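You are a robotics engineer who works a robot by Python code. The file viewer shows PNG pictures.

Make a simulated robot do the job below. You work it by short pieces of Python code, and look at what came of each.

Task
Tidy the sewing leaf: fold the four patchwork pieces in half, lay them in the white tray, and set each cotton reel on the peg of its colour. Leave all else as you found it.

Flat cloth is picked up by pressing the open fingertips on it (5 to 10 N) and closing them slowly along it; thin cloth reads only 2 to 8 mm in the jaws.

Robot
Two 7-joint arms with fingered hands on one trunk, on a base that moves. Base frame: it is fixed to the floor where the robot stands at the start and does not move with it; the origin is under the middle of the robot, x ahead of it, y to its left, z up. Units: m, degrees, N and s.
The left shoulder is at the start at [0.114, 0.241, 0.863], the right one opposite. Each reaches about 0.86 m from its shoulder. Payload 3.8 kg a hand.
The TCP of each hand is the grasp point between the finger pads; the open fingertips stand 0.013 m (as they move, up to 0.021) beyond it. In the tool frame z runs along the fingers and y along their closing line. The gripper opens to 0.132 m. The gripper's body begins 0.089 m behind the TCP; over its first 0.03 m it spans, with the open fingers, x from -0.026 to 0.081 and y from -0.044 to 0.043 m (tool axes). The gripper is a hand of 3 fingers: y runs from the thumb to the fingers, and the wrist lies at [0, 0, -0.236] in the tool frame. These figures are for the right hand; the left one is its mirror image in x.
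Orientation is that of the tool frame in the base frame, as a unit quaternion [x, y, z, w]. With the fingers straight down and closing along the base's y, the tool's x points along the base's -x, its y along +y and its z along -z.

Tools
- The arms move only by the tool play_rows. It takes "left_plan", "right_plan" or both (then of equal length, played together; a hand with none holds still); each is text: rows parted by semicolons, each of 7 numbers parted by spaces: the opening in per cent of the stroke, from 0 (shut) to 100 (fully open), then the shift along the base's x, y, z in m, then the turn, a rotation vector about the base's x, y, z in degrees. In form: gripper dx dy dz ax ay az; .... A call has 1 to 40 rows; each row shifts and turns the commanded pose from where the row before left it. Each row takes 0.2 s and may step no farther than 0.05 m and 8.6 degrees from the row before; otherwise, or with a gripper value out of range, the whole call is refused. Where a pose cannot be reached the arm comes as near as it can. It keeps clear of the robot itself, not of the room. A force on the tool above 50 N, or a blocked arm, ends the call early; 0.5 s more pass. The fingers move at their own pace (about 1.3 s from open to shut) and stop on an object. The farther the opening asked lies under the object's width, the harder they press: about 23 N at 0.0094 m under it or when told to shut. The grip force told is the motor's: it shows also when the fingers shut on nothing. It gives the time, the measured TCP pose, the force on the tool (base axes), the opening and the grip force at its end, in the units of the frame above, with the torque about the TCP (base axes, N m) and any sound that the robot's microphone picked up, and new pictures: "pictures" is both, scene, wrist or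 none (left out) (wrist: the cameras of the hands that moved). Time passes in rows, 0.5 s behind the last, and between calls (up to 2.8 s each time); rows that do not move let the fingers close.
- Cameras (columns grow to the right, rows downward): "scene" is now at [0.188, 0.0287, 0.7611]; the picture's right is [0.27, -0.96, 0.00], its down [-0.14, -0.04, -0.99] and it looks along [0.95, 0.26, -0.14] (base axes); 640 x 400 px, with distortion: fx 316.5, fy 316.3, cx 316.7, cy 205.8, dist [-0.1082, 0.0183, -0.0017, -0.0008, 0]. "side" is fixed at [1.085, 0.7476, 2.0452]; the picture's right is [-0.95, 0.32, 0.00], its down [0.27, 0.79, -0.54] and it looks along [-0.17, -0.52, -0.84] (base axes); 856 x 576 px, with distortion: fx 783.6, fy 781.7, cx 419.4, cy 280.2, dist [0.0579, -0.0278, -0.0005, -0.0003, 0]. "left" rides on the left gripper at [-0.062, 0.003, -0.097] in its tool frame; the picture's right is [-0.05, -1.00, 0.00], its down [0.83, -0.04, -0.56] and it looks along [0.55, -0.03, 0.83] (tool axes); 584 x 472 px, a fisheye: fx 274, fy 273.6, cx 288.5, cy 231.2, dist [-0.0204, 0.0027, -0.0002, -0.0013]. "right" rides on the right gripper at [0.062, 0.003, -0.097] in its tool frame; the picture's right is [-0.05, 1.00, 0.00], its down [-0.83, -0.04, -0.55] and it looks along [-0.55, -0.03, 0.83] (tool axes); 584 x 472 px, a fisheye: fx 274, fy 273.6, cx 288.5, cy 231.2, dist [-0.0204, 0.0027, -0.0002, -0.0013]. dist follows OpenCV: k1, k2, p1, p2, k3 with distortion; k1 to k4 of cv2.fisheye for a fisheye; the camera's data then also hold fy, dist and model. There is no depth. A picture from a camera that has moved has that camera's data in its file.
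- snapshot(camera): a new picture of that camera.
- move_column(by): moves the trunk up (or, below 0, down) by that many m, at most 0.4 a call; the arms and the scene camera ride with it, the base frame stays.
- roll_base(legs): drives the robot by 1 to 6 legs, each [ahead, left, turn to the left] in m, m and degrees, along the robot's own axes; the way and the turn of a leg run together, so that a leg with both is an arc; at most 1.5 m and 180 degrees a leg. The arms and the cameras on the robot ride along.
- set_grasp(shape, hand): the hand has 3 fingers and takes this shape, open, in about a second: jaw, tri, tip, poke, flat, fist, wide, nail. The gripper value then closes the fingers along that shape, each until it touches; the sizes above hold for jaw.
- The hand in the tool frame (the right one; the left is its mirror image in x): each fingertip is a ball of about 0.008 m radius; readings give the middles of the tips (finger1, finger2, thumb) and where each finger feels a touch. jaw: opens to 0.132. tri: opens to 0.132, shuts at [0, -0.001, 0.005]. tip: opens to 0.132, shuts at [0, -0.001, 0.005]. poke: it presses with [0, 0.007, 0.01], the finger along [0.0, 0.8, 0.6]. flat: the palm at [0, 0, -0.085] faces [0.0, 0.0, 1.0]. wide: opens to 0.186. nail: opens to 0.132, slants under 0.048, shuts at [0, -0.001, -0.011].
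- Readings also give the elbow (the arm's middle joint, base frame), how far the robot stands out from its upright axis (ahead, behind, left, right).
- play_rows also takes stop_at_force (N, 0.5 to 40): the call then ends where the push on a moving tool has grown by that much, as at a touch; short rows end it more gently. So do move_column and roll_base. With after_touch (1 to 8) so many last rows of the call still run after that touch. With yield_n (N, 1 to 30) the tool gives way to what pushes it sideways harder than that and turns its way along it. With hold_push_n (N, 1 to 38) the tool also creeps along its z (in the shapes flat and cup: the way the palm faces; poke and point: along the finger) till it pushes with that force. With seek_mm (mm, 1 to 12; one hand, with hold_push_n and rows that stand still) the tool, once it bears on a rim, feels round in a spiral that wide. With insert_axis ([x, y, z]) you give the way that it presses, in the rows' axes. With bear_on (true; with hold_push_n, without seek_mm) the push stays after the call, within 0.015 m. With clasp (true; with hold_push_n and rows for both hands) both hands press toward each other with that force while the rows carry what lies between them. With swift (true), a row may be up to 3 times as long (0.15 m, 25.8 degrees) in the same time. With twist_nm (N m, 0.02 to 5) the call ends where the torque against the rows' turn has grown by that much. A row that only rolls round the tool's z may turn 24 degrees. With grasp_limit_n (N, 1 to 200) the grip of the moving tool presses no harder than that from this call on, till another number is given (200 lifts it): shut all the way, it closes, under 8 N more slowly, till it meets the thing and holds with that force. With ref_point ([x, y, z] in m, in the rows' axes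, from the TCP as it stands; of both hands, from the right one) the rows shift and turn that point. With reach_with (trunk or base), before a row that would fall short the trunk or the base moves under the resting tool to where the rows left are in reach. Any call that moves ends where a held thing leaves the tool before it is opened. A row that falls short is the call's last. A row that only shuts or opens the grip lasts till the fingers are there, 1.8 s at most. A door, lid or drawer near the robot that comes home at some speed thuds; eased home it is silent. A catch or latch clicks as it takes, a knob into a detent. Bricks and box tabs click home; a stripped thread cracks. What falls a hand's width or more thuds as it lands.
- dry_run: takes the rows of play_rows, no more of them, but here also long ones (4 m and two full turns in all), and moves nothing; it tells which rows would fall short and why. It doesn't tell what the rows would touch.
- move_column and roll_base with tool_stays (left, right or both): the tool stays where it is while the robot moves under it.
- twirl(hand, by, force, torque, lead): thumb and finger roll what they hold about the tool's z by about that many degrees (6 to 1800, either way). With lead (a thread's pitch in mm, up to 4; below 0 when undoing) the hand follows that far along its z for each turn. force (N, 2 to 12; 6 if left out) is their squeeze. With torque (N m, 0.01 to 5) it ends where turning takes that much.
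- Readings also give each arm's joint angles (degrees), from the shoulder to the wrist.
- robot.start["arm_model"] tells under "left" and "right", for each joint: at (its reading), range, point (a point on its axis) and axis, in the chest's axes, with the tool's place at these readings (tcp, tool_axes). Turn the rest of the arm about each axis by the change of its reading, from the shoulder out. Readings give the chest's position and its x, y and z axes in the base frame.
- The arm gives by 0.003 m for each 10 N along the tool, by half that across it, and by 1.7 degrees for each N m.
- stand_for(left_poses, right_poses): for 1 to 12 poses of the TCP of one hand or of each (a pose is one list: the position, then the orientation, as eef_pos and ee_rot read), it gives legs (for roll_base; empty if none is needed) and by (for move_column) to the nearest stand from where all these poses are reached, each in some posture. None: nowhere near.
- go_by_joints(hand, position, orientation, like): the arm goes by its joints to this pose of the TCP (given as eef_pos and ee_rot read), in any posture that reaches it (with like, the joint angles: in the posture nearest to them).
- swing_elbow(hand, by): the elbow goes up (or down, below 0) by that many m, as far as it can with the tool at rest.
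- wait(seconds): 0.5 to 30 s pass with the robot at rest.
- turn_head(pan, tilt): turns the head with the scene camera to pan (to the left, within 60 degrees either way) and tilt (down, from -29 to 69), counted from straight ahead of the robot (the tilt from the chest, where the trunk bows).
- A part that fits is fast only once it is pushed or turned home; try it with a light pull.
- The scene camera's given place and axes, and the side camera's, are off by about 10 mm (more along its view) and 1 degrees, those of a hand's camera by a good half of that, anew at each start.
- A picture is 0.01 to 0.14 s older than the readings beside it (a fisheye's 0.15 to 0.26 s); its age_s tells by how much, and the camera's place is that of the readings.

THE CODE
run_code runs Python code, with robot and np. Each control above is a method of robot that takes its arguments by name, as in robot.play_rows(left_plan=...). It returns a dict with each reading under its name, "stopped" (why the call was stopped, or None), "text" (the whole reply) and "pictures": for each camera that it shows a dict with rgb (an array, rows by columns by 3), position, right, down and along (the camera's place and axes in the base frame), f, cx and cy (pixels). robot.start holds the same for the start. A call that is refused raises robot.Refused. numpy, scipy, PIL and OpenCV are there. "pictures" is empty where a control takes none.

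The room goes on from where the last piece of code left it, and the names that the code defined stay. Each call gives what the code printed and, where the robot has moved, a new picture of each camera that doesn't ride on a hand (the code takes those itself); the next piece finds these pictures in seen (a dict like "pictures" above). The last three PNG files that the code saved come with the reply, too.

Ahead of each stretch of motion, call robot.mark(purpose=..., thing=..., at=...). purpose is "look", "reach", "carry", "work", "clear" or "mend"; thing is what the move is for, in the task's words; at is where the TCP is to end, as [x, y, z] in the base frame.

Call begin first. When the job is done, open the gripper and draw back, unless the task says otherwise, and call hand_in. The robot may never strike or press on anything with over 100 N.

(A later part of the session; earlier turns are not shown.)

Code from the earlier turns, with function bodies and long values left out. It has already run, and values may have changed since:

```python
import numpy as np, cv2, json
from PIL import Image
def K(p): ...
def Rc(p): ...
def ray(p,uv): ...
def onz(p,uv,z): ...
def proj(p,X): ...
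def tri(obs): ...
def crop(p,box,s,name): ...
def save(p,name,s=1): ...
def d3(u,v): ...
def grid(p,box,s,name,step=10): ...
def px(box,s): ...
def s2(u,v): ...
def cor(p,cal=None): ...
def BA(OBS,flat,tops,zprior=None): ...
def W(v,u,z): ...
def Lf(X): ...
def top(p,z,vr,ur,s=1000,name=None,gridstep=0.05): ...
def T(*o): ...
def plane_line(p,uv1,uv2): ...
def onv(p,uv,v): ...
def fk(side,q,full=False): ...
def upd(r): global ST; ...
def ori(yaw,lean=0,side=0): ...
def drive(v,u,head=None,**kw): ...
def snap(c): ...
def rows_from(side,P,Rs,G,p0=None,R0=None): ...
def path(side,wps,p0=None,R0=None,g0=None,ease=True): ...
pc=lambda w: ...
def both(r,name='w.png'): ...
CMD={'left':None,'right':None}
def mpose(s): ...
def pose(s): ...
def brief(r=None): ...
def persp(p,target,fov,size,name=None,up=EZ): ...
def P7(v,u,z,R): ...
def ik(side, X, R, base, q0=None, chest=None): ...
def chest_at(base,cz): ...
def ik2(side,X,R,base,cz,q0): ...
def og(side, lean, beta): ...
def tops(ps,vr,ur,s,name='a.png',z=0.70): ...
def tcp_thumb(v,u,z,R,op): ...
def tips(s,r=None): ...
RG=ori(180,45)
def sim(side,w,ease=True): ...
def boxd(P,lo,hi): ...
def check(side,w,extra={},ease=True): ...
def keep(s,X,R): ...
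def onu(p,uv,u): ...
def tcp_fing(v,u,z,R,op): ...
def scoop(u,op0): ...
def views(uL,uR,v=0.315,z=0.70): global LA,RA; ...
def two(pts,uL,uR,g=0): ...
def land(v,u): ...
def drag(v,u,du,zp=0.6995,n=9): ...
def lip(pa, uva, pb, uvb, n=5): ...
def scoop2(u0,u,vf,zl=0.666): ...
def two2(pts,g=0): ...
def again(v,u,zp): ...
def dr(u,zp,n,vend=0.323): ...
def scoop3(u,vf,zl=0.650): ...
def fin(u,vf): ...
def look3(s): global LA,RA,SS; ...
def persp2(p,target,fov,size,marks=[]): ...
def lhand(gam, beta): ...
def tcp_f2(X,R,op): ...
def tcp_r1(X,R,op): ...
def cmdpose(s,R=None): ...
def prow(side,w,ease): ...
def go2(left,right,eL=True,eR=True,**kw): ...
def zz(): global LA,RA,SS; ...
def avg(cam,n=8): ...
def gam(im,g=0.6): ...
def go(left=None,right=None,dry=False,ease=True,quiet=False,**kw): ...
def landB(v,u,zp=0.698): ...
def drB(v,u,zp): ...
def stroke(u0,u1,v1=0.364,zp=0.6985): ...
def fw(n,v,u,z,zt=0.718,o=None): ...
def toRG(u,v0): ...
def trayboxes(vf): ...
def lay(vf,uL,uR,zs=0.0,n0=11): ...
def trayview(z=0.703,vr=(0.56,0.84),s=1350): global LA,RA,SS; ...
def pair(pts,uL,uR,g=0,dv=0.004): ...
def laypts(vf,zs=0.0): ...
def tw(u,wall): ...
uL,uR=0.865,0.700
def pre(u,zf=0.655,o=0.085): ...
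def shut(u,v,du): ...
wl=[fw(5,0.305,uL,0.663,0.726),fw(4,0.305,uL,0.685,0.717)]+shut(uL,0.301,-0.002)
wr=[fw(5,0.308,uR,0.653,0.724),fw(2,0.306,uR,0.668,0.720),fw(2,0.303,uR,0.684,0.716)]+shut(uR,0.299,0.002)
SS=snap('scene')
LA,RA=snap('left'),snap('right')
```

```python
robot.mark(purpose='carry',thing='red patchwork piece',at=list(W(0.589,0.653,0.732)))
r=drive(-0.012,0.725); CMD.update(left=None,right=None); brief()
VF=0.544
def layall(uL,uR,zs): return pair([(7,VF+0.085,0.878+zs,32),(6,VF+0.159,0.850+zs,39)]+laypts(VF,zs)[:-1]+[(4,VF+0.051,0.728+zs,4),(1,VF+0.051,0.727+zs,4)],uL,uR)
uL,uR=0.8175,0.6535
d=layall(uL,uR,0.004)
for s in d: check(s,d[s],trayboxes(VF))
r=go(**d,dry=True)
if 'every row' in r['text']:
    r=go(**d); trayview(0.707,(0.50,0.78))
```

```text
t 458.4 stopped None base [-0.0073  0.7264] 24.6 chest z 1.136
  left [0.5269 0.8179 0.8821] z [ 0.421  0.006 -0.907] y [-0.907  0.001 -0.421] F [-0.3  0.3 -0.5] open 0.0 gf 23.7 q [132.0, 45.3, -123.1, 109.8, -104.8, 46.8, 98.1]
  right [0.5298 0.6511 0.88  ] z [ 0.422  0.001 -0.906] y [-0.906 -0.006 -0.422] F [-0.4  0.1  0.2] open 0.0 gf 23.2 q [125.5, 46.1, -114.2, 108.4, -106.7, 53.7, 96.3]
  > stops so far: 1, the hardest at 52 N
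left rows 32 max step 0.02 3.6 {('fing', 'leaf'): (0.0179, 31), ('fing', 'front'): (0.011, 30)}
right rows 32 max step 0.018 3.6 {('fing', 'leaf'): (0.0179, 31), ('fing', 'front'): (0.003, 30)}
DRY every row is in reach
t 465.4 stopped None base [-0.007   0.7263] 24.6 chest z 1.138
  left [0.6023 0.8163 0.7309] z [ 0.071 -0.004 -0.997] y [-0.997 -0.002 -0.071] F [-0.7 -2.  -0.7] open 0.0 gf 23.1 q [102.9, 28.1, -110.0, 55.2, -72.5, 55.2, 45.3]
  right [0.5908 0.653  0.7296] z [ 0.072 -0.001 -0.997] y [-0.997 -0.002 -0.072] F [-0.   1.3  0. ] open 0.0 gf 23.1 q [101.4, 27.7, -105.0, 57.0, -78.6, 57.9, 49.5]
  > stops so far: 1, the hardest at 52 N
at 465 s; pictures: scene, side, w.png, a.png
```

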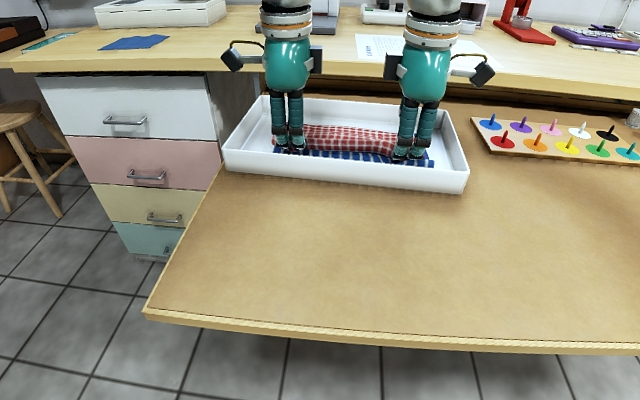

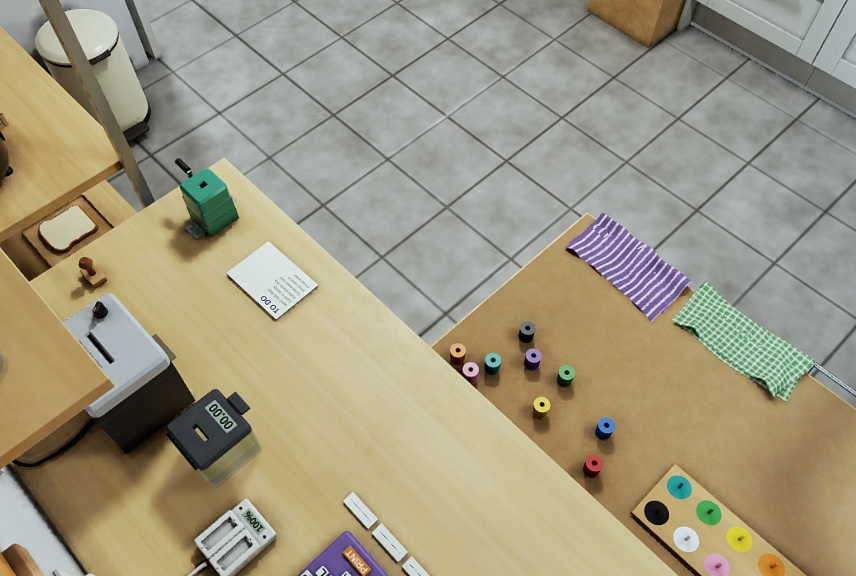

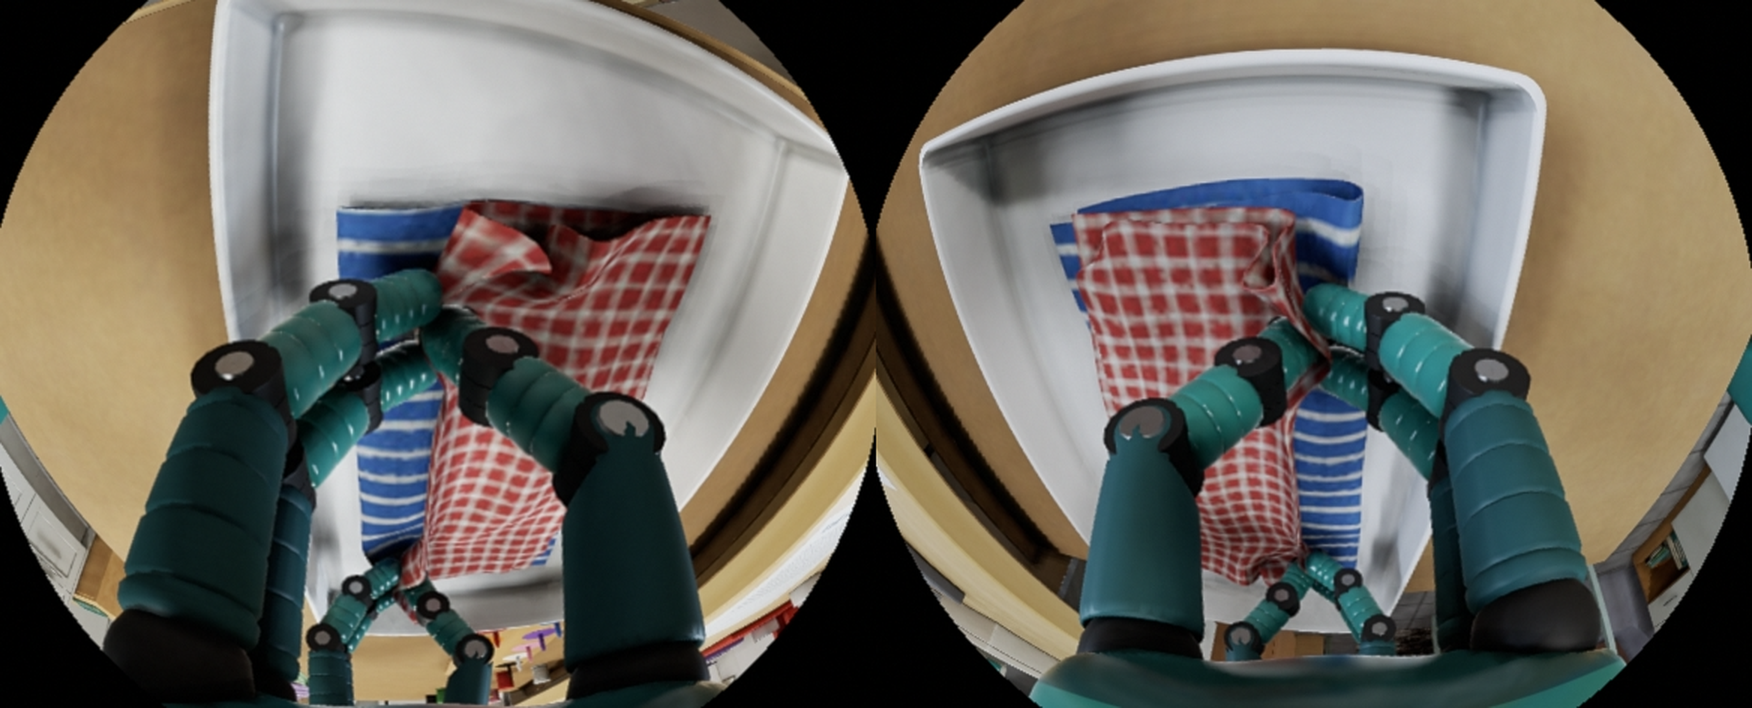

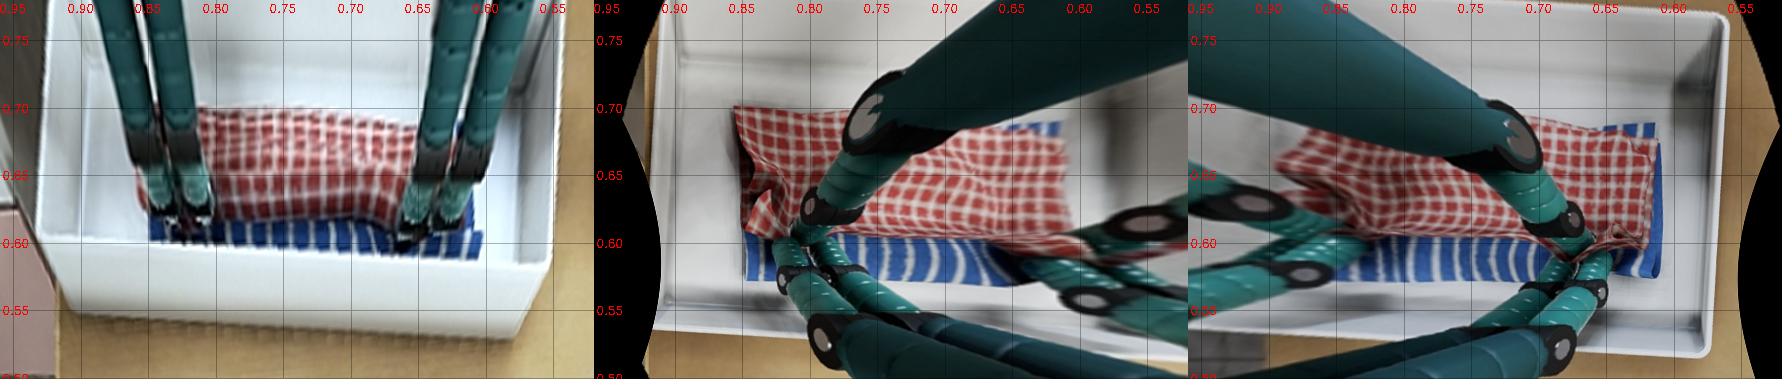

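```python
def release(uL,uR,zs): return pair([(4,VF+0.056,0.735+zs,3),(2,VF+0.053,0.748+zs,8),(4,VF+0.030,0.780+zs,10)],uL,uR,g=20)
d=release(uL,uR,0.004)
for s in d: check(s,d[s],trayboxes(VF))
robot.mark(purpose='clear',thing='red patchwork piece',at=list(W(VF+0.026,uR,0.784)))
r=go(**d); trayview(0.707,(0.50,0.78))
```

```text
left rows 10 max step 0.013 2.6 {('fing', 'leaf'): (0.0183, 0), ('fing', 'front'): (0.0075, 3)}
right rows 10 max step 0.013 2.6 {('fing', 'leaf'): (0.0183, 0), ('fing', 'front'): (0.0003, 2)}
t 467.9 stopped None base [-0.007   0.7263] 24.6 chest z 1.1365
  left [0.5805 0.817  0.7839] z [ 0.174 -0.002 -0.985] y [-0.985 -0.    -0.174] F [0.2 0.4 0.1] open 0.0271 gf 0.0 q [113.7, 36.5, -115.9, 77.5, -79.6, 48.9, 62.0]
  right [0.5699 0.6521 0.7822] z [ 0.166 -0.004 -0.986] y [-0.986 -0.    -0.166] F [-0.2  0.2  0. ] open 0.0269 gf 0.0 q [110.7, 36.2, -109.7, 78.5, -85.5, 53.5, 65.9]
  > stops so far: 1, the hardest at 52 N
at 468 s; pictures: scene, side, w.png, a.png
```

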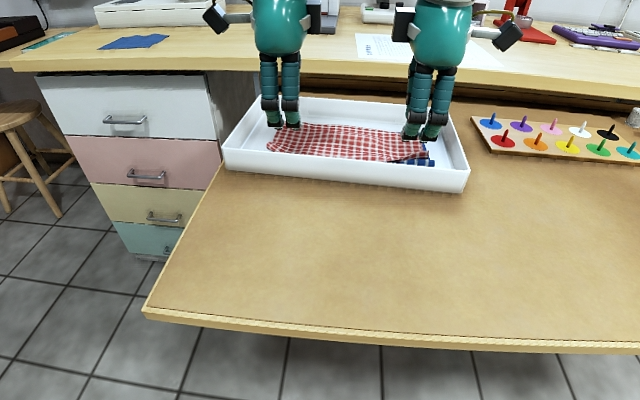

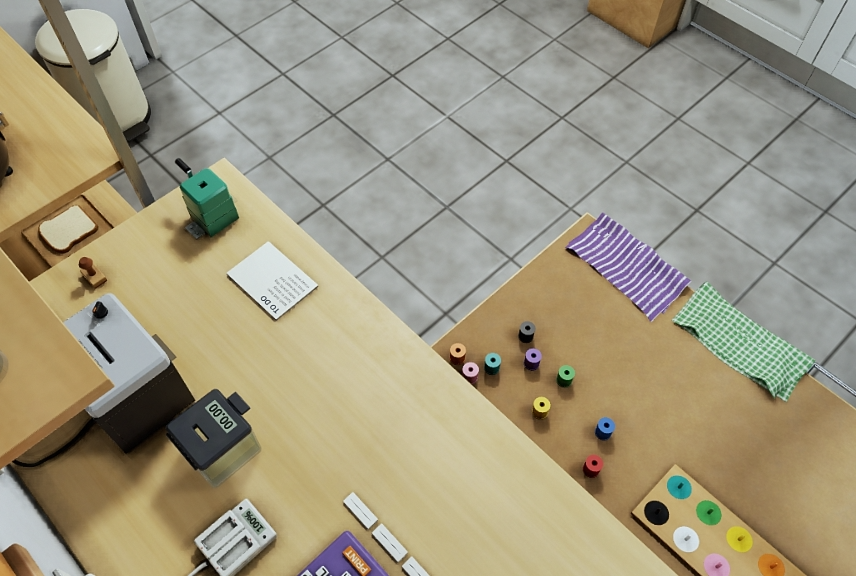

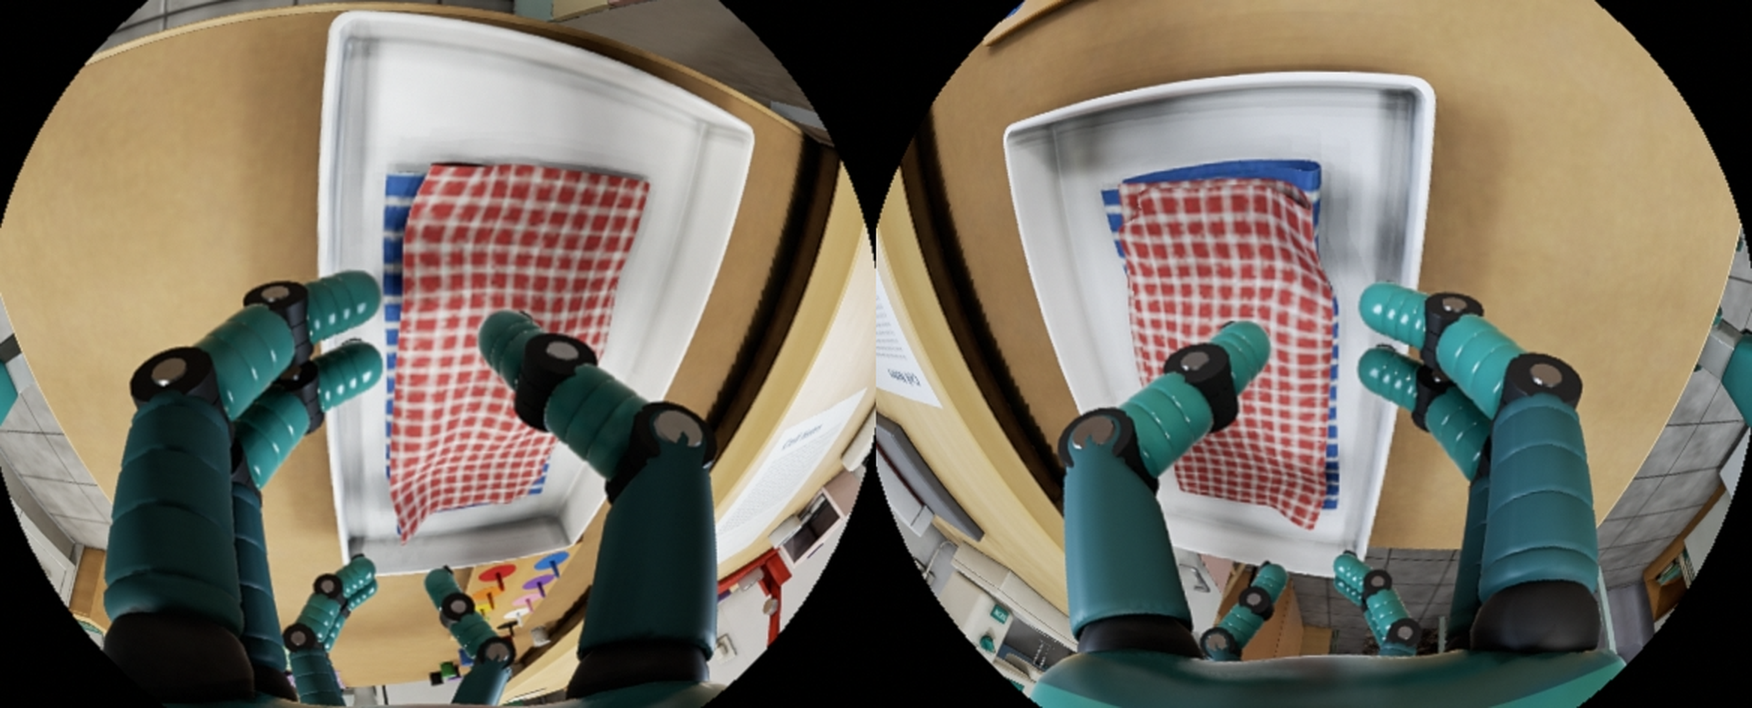

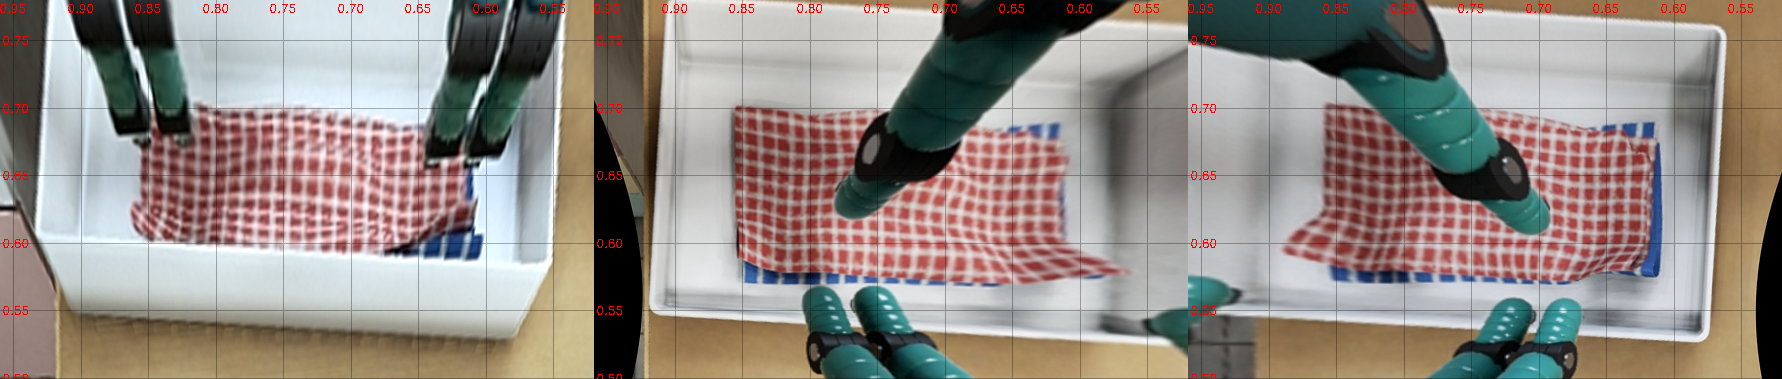

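```python
robot.mark(purpose='reach',thing='green patchwork piece',at=list(W(0.303,0.055,0.702)))
r=drive(-0.140,0.130); CMD.update(left=None,right=None)
SS=snap('scene'); LA,RA=snap('left'),snap('right')
tops([SS,LA,RA],(0.25,0.47),(-0.04,0.32),1600,'b.png',z=0.70); brief()
G0=(SS,LA,RA)
```

```text
t 473.7 stopped None base [-0.1364  0.1249] 25.0 chest z 1.1376
  left [0.4491 0.2163 0.7832] z [ 0.171 -0.001 -0.985] y [-0.985 -0.005 -0.171] F [-0.3  1.   0. ] open 0.0271 gf 0.1 q [113.6, 36.4, -115.8, 77.4, -79.5, 48.9, 61.8]
  right [0.4401 0.0536 0.785 ] z [ 0.168 -0.003 -0.986] y [-0.986 -0.005 -0.168] F [ 0.6  0.3 -0.1] open 0.0269 gf 0.0 q [110.7, 36.2, -109.7, 78.6, -85.4, 53.5, 65.9]
  > stops so far: 1, the hardest at 52 N
at 474 s; pictures: scene, side, b.png
```

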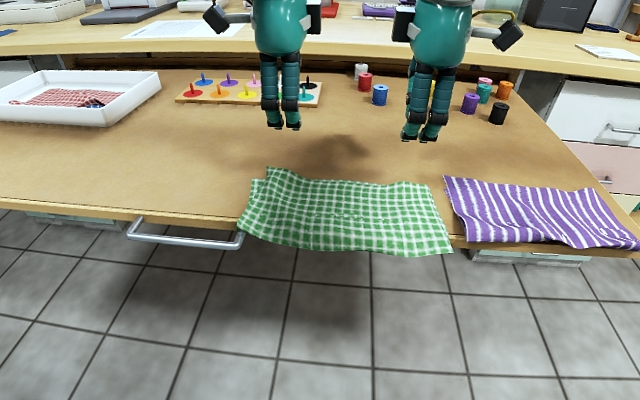

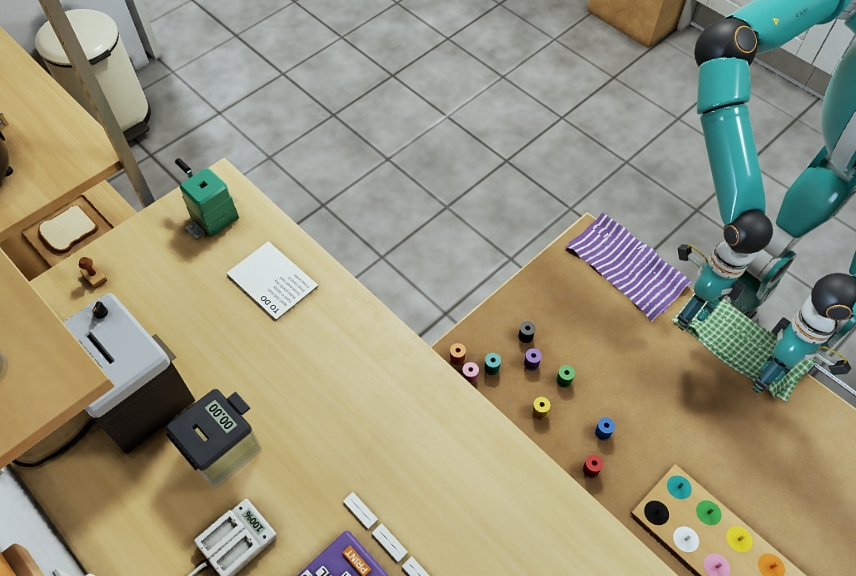

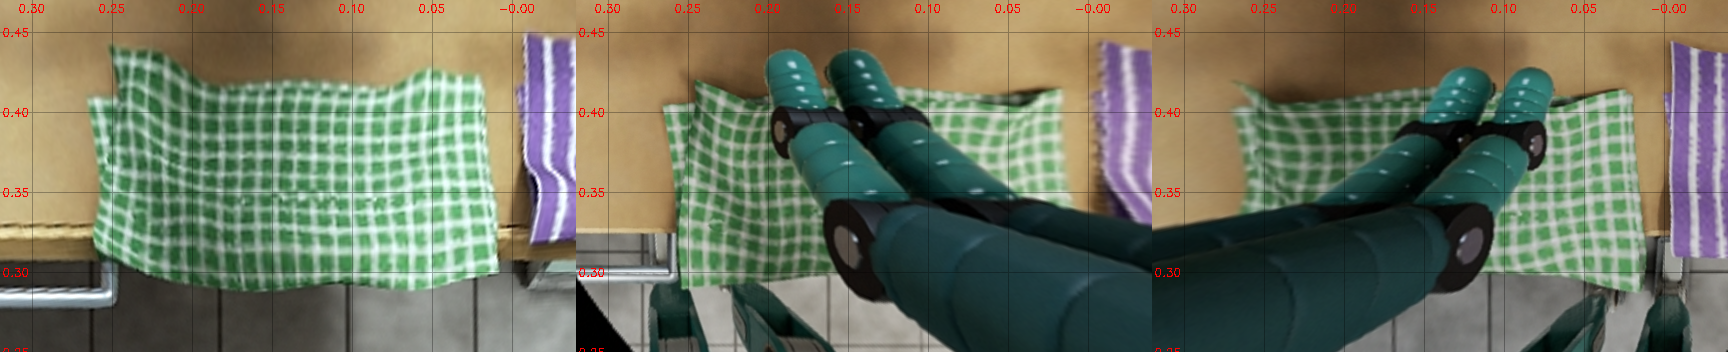

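```python
uL,uR=0.212,0.055
def pre2(u,zf=0.655,o=0.085): return [(12,tcp_fing(0.260,u,0.728,RG,0.07),RG,pc(0.07)),(6,tcp_fing(0.260,u,zf,RG,o),RG,pc(o))]
wl,wr=pre2(uL,0.655,0.088),pre2(uR,0.655,0.088)
cl={'cloth':((0.286,0.0,0.675),(0.43,0.27,0.715)),'h2':((0.282,0.247,0.68),(0.32,0.408,0.695))}
check('left',wl,cl); check('right',wr,cl)
r=go(left=wl,right=wr)
SS=snap('scene'); LA,RA=snap('left'),snap('right')
Image.fromarray(np.hstack([LA['rgb'],RA['rgb']])).resize((1752,708),Image.LANCZOS).save('w.png'); views(uL,uR,0.30,0.695)
```

```text
left rows 18 max step 0.02 4.4 {('fing', 'cloth'): (0.018, 15), ('thumb', 'cloth'): (0.0066, 17)}
right rows 18 max step 0.019 4.4 {('fing', 'cloth'): (0.018, 15), ('thumb', 'cloth'): (0.0066, 17)}
t 477.7 stopped None base [-0.1365  0.1247] 25.0 chest z 1.1369
  left [0.2935 0.2111 0.6962] z [ 0.708 -0.005 -0.707] y [-0.707  0.001 -0.708] F [-0.3 -0.2  0. ] open 0.0863 gf 0.0 q [100.4, 25.7, -130.2, 116.5, -163.8, 80.5, 147.6]
  right [0.2938 0.0535 0.6934] z [ 0.705  0.001 -0.709] y [-0.709  0.001 -0.705] F [ 0.2 -0.1 -0.2] open 0.0858 gf 0.1 q [97.2, 25.4, -125.7, 114.6, -162.9, 82.5, 143.8]
  > stops so far: 1, the hardest at 52 N
at 478 s; pictures: scene, side, w.png, a.png
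```

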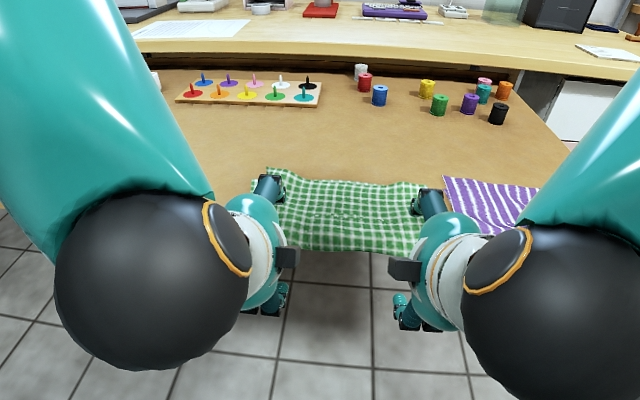

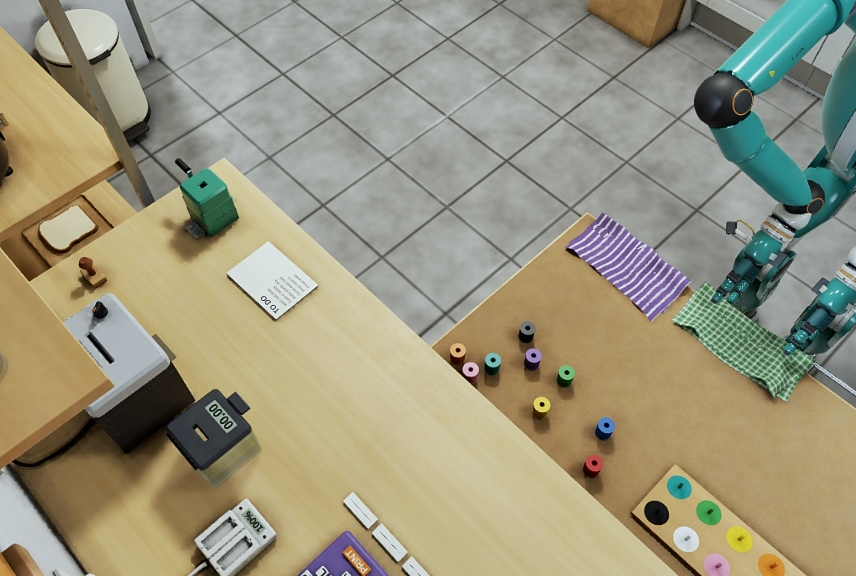

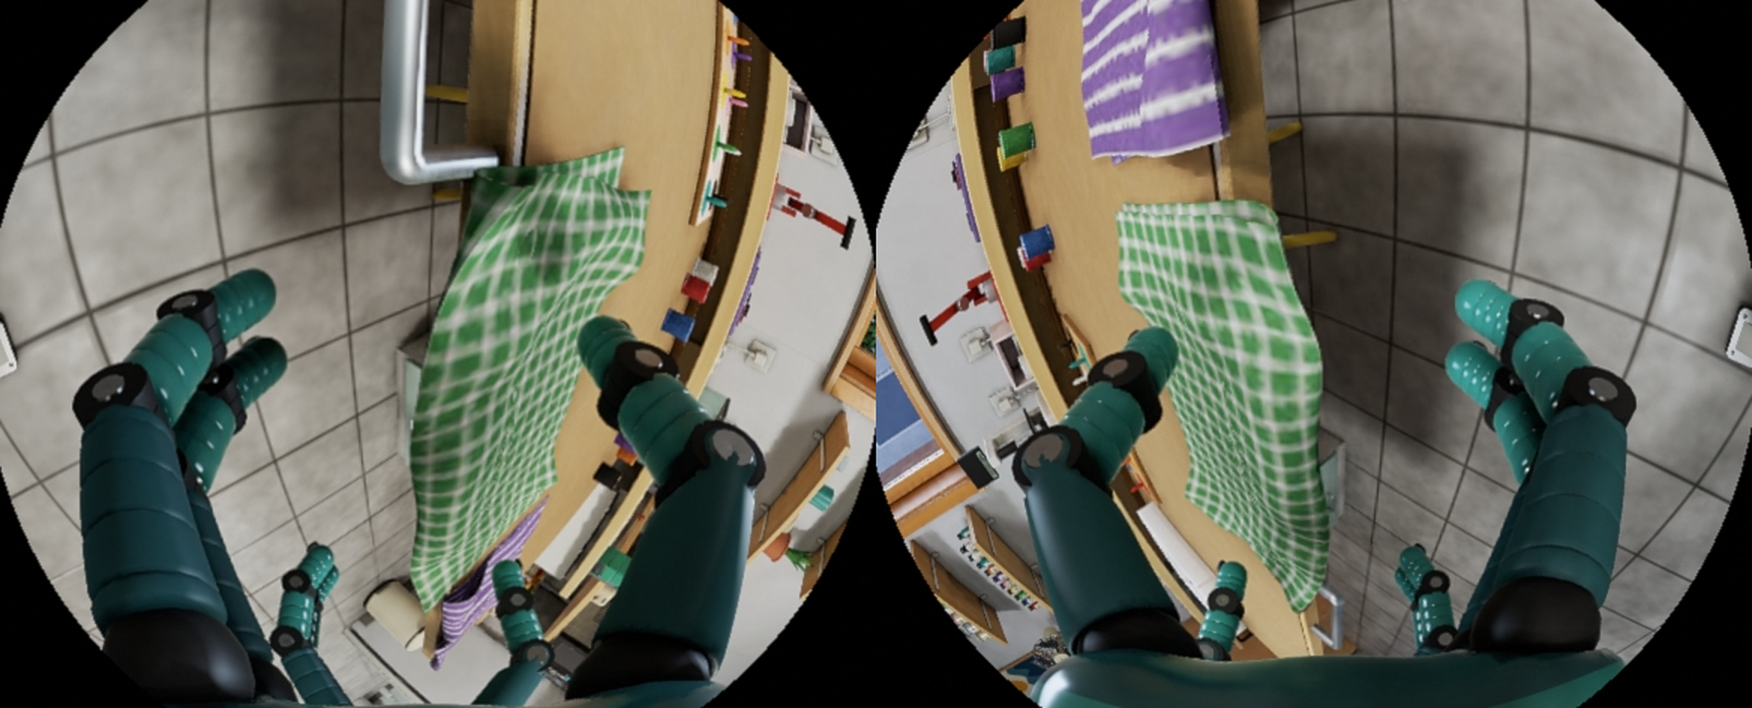

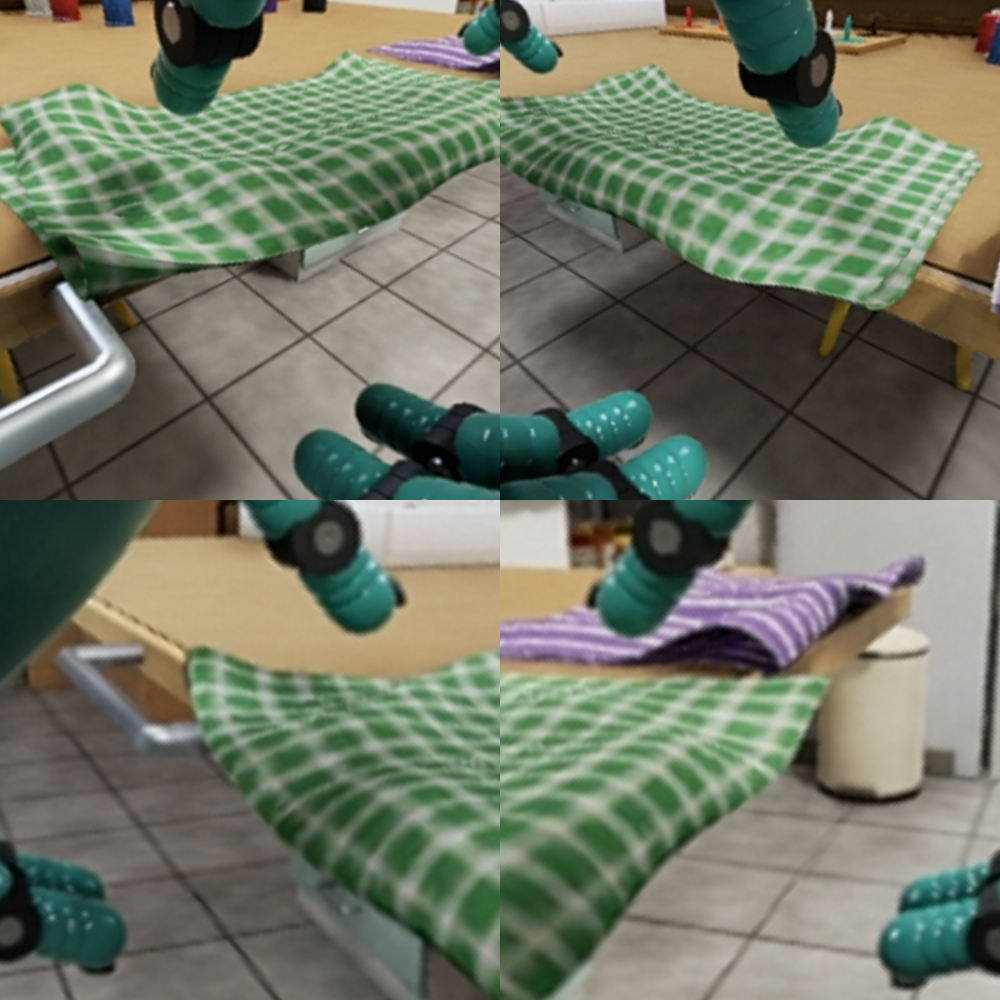

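```python
uL,uR=0.208,0.052
wl=[fw(5,0.306,uL,0.663,0.727),fw(4,0.306,uL,0.685,0.717)]+shut(uL,0.302,-0.001)
wr=[fw(5,0.306,uR,0.660,0.726),fw(4,0.304,uR,0.684,0.716)]+shut(uR,0.300,0.001)
check('left',wl,{'h2':cl['h2']}); check('right',wr)
r=go(left=wl,right=wr,quiet=True); print(tips('left'),tips('right'))
robot.mark(purpose='carry',thing='green patchwork piece',at=list(W(0.40,0.052,0.882)))
r=go(**two2([(5,0.297,0.206,0.054,0.728,44)]),ease=False,stop_at_force=8)
views(uL,uR,0.305,0.72)
```

```text
left rows 17 max step 0.012 0.0 {('fing', 'leaf'): (0.0058, 7), ('fing', 'handle'): (0.018, 8), ('fing', 'h2'): (0.018, 7), ('thumb', 'leaf'): (-0.0011, 11)}
right rows 17 max step 0.012 0.0 {('fing', 'leaf'): (0.0077, 7), ('thumb', 'leaf'): (-0.0002, 11)}
[[0.3027 0.2188 0.6911]
 [0.3021 0.1948 0.6916]
 [0.3116 0.2068 0.7035]] [[0.3011 0.0389 0.6925]
 [0.3013 0.0643 0.6941]
 [0.3091 0.0512 0.7025]]
t 483.1 stopped None base [-0.1365  0.1247] 25.0 chest z 1.1362
  left [0.2974 0.2063 0.7289] z [ 0.694 -0.004 -0.72 ] y [-0.72   0.002 -0.694] F [0.2 1.3 0.9] open 0.0001 gf 22.8 q [105.3, 28.2, -127.9, 121.1, -159.7, 79.9, 145.9]
  right [0.2958 0.0517 0.7266] z [ 0.692 -0.002 -0.722] y [-0.722 -0.003 -0.692] F [-0.2  0.6  0.8] open 0.0 gf 23.5 q [101.7, 28.7, -123.6, 120.0, -159.3, 82.5, 142.0]
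  > stops so far: 1, the hardest at 52 N
at 483 s; pictures: scene, side, a.png
```

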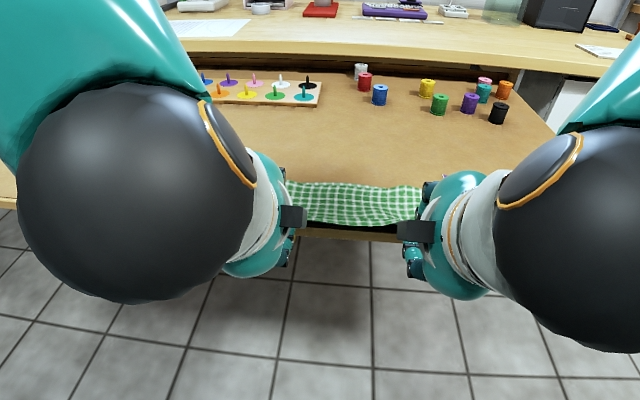

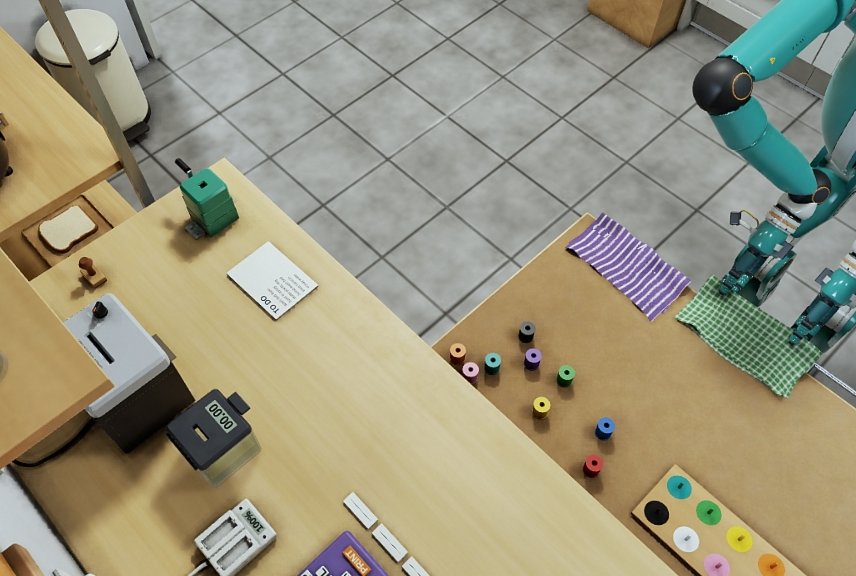

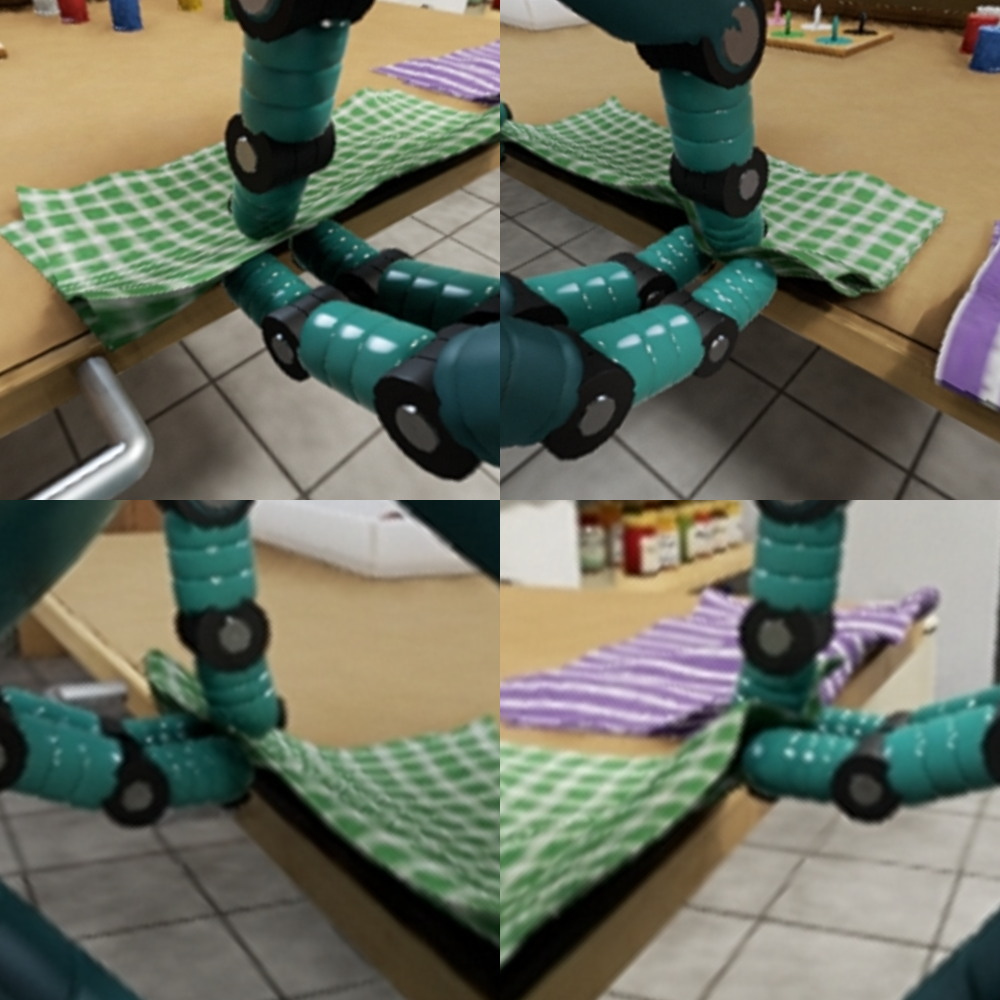

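```python
r=go(**two2([(7,0.338,0.206,0.053,0.80,34),(7,0.39,0.2065,0.0525,0.888,25)]),quiet=True)
SS=snap('scene'); Image.fromarray(persp(SS,W(0.40,0.135,0.82),42,700)).save('b.png')
robot.mark(purpose='carry',thing='green patchwork piece',at=list(W(0.591,0.65,0.736)))
r=drive(-0.012,0.721); CMD.update(left=None,right=None); brief()
trayview(0.709,(0.50,0.78))
```

```text
t 492.3 stopped None base [-0.0158  0.7226] 24.8 chest z 1.1372
  left [0.5119 0.8039 0.8891] z [ 0.426  0.001 -0.905] y [-0.905  0.007 -0.426] F [-0.8  0.7 -0.3] open 0.0001 gf 22.6 q [133.3, 44.6, -122.3, 111.2, -104.6, 47.7, 99.5]
  right [0.5105 0.6509 0.8854] z [ 0.425  0.    -0.905] y [-0.905 -0.003 -0.425] F [-0.6  0.9  0.1] open 0.0 gf 23.4 q [127.5, 46.4, -114.9, 111.0, -106.9, 54.0, 98.8]
  > stops so far: 1, the hardest at 52 N
at 492 s; pictures: scene, side, b.png, w.png, a.png
```

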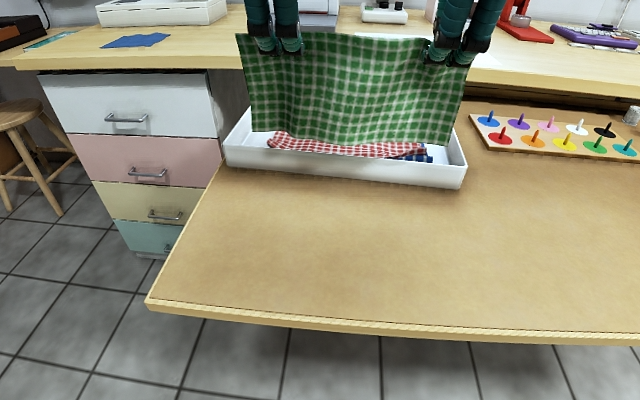

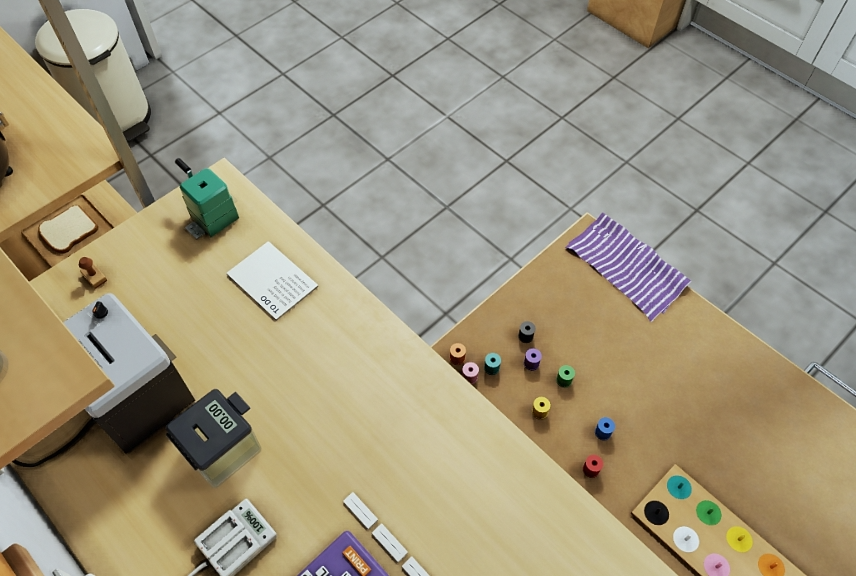

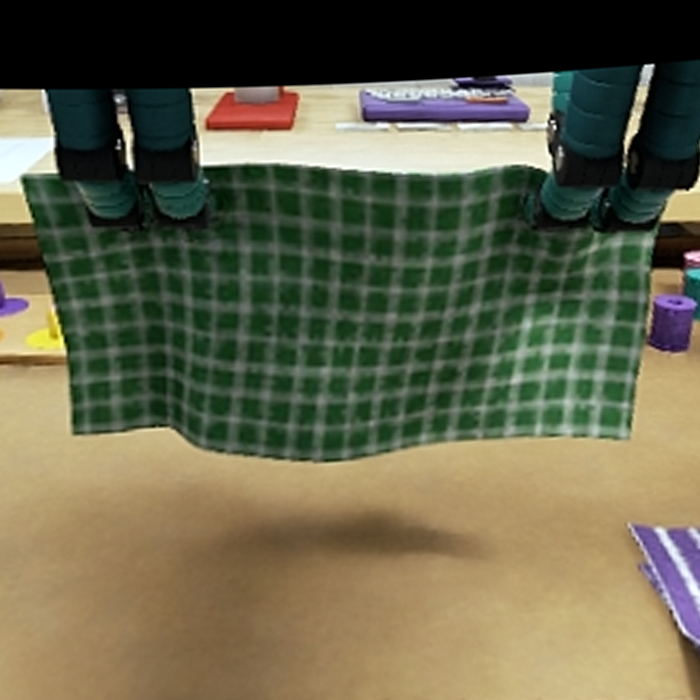

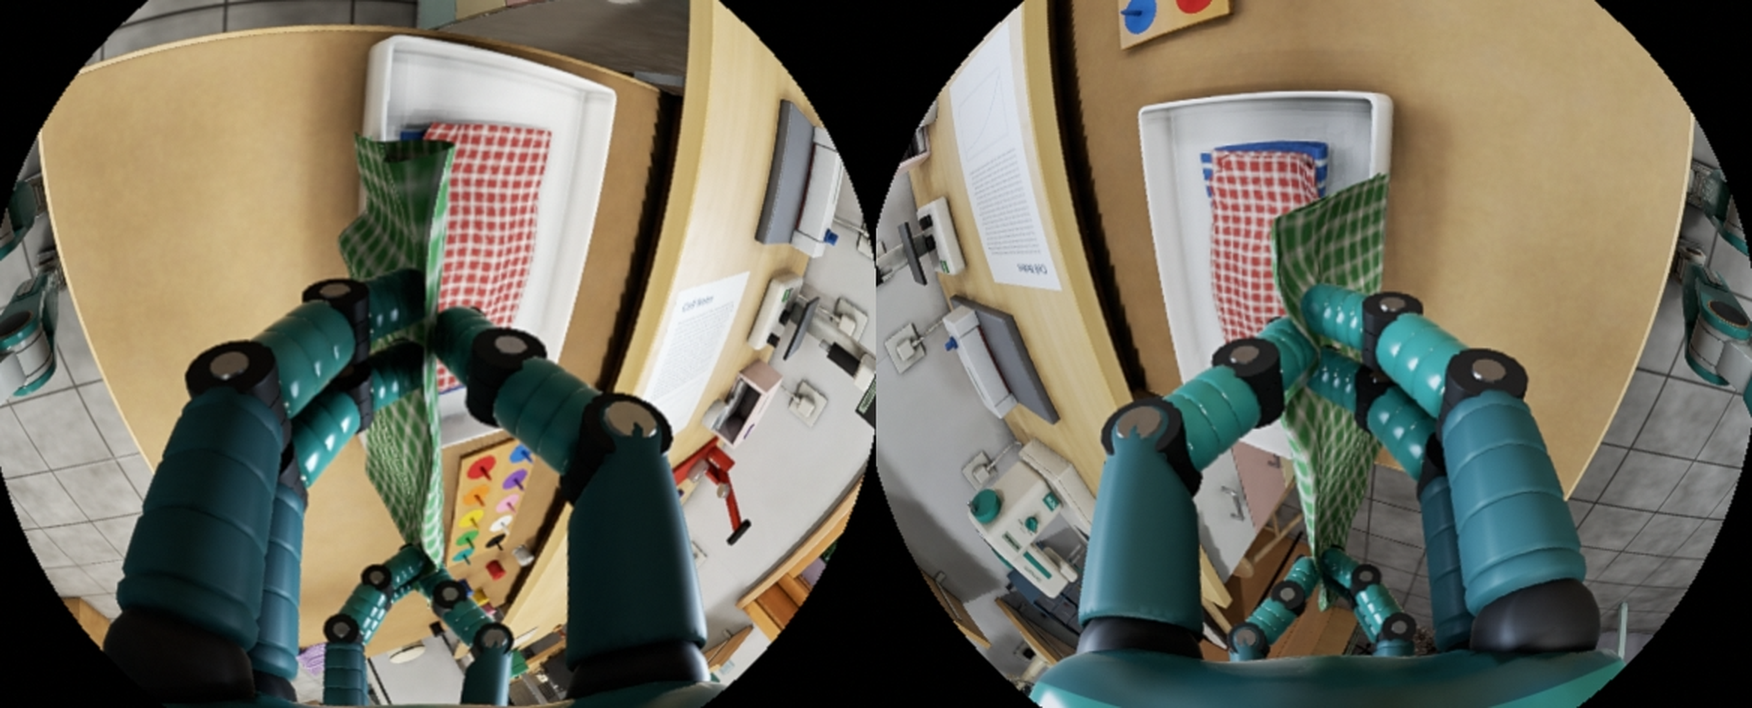

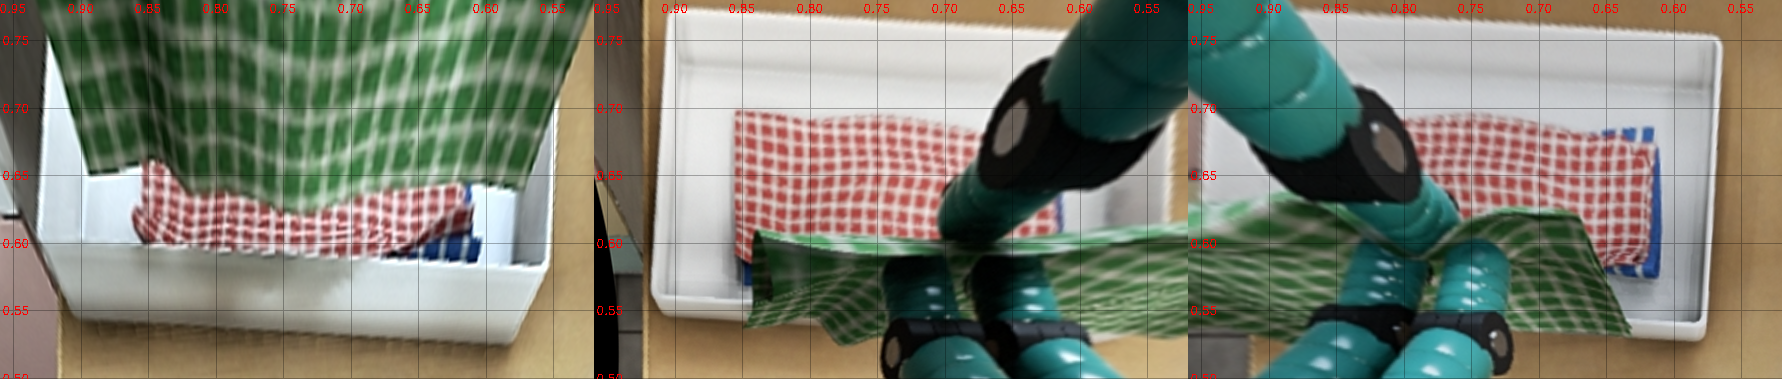

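```python
def layall(uL,uR,z0,z1):
    pts=[(7,VF+0.085,0.882+z0,32),(6,VF+0.159,0.850+z0,39),(3,VF+0.158,0.833+z0,38),(3,VF+0.145,0.815+z0,33),(4,VF+0.109,0.782+z0,21),(4,VF+0.077,0.750+(z0+z1)/2,11),(4,VF+0.053,0.728+z1,6),(1,VF+0.053,0.727+z1,6)]
    return pair(pts,uL,uR)
uL,uR=0.803,0.650
d=layall(uL,uR,0.002,0.008)
for s in d: check(s,d[s],trayboxes(VF))
r=go(**d,dry=True)
if 'every row' in r['text']:
    r=go(**d); trayview(0.712,(0.50,0.78))
```

```text
left rows 32 max step 0.023 3.3 {('fing', 'front'): (0.0128, 30)}
right rows 32 max step 0.022 3.3 {('fing', 'front'): (0.0048, 30)}
DRY every row is in reach
t 499.8 stopped None base [-0.0158  0.7227] 24.8 chest z 1.1373
  left [0.5999 0.8035 0.7359] z [ 0.1   -0.    -0.995] y [-0.995  0.001 -0.1  ] F [-0.6 -1.3 -0.5] open 0.0001 gf 22.6 q [103.4, 26.6, -108.8, 53.7, -74.4, 55.7, 46.3]
  right [0.5936 0.651  0.7353] z [ 0.106 -0.003 -0.994] y [-0.994 -0.001 -0.106] F [ 0.1 -0.6  1.1] open 0.0 gf 23.7 q [102.5, 28.1, -105.9, 57.5, -79.2, 56.5, 50.4]
  > stops so far: 1, the hardest at 52 N
at 500 s; pictures: scene, side, w.png, a.png
```

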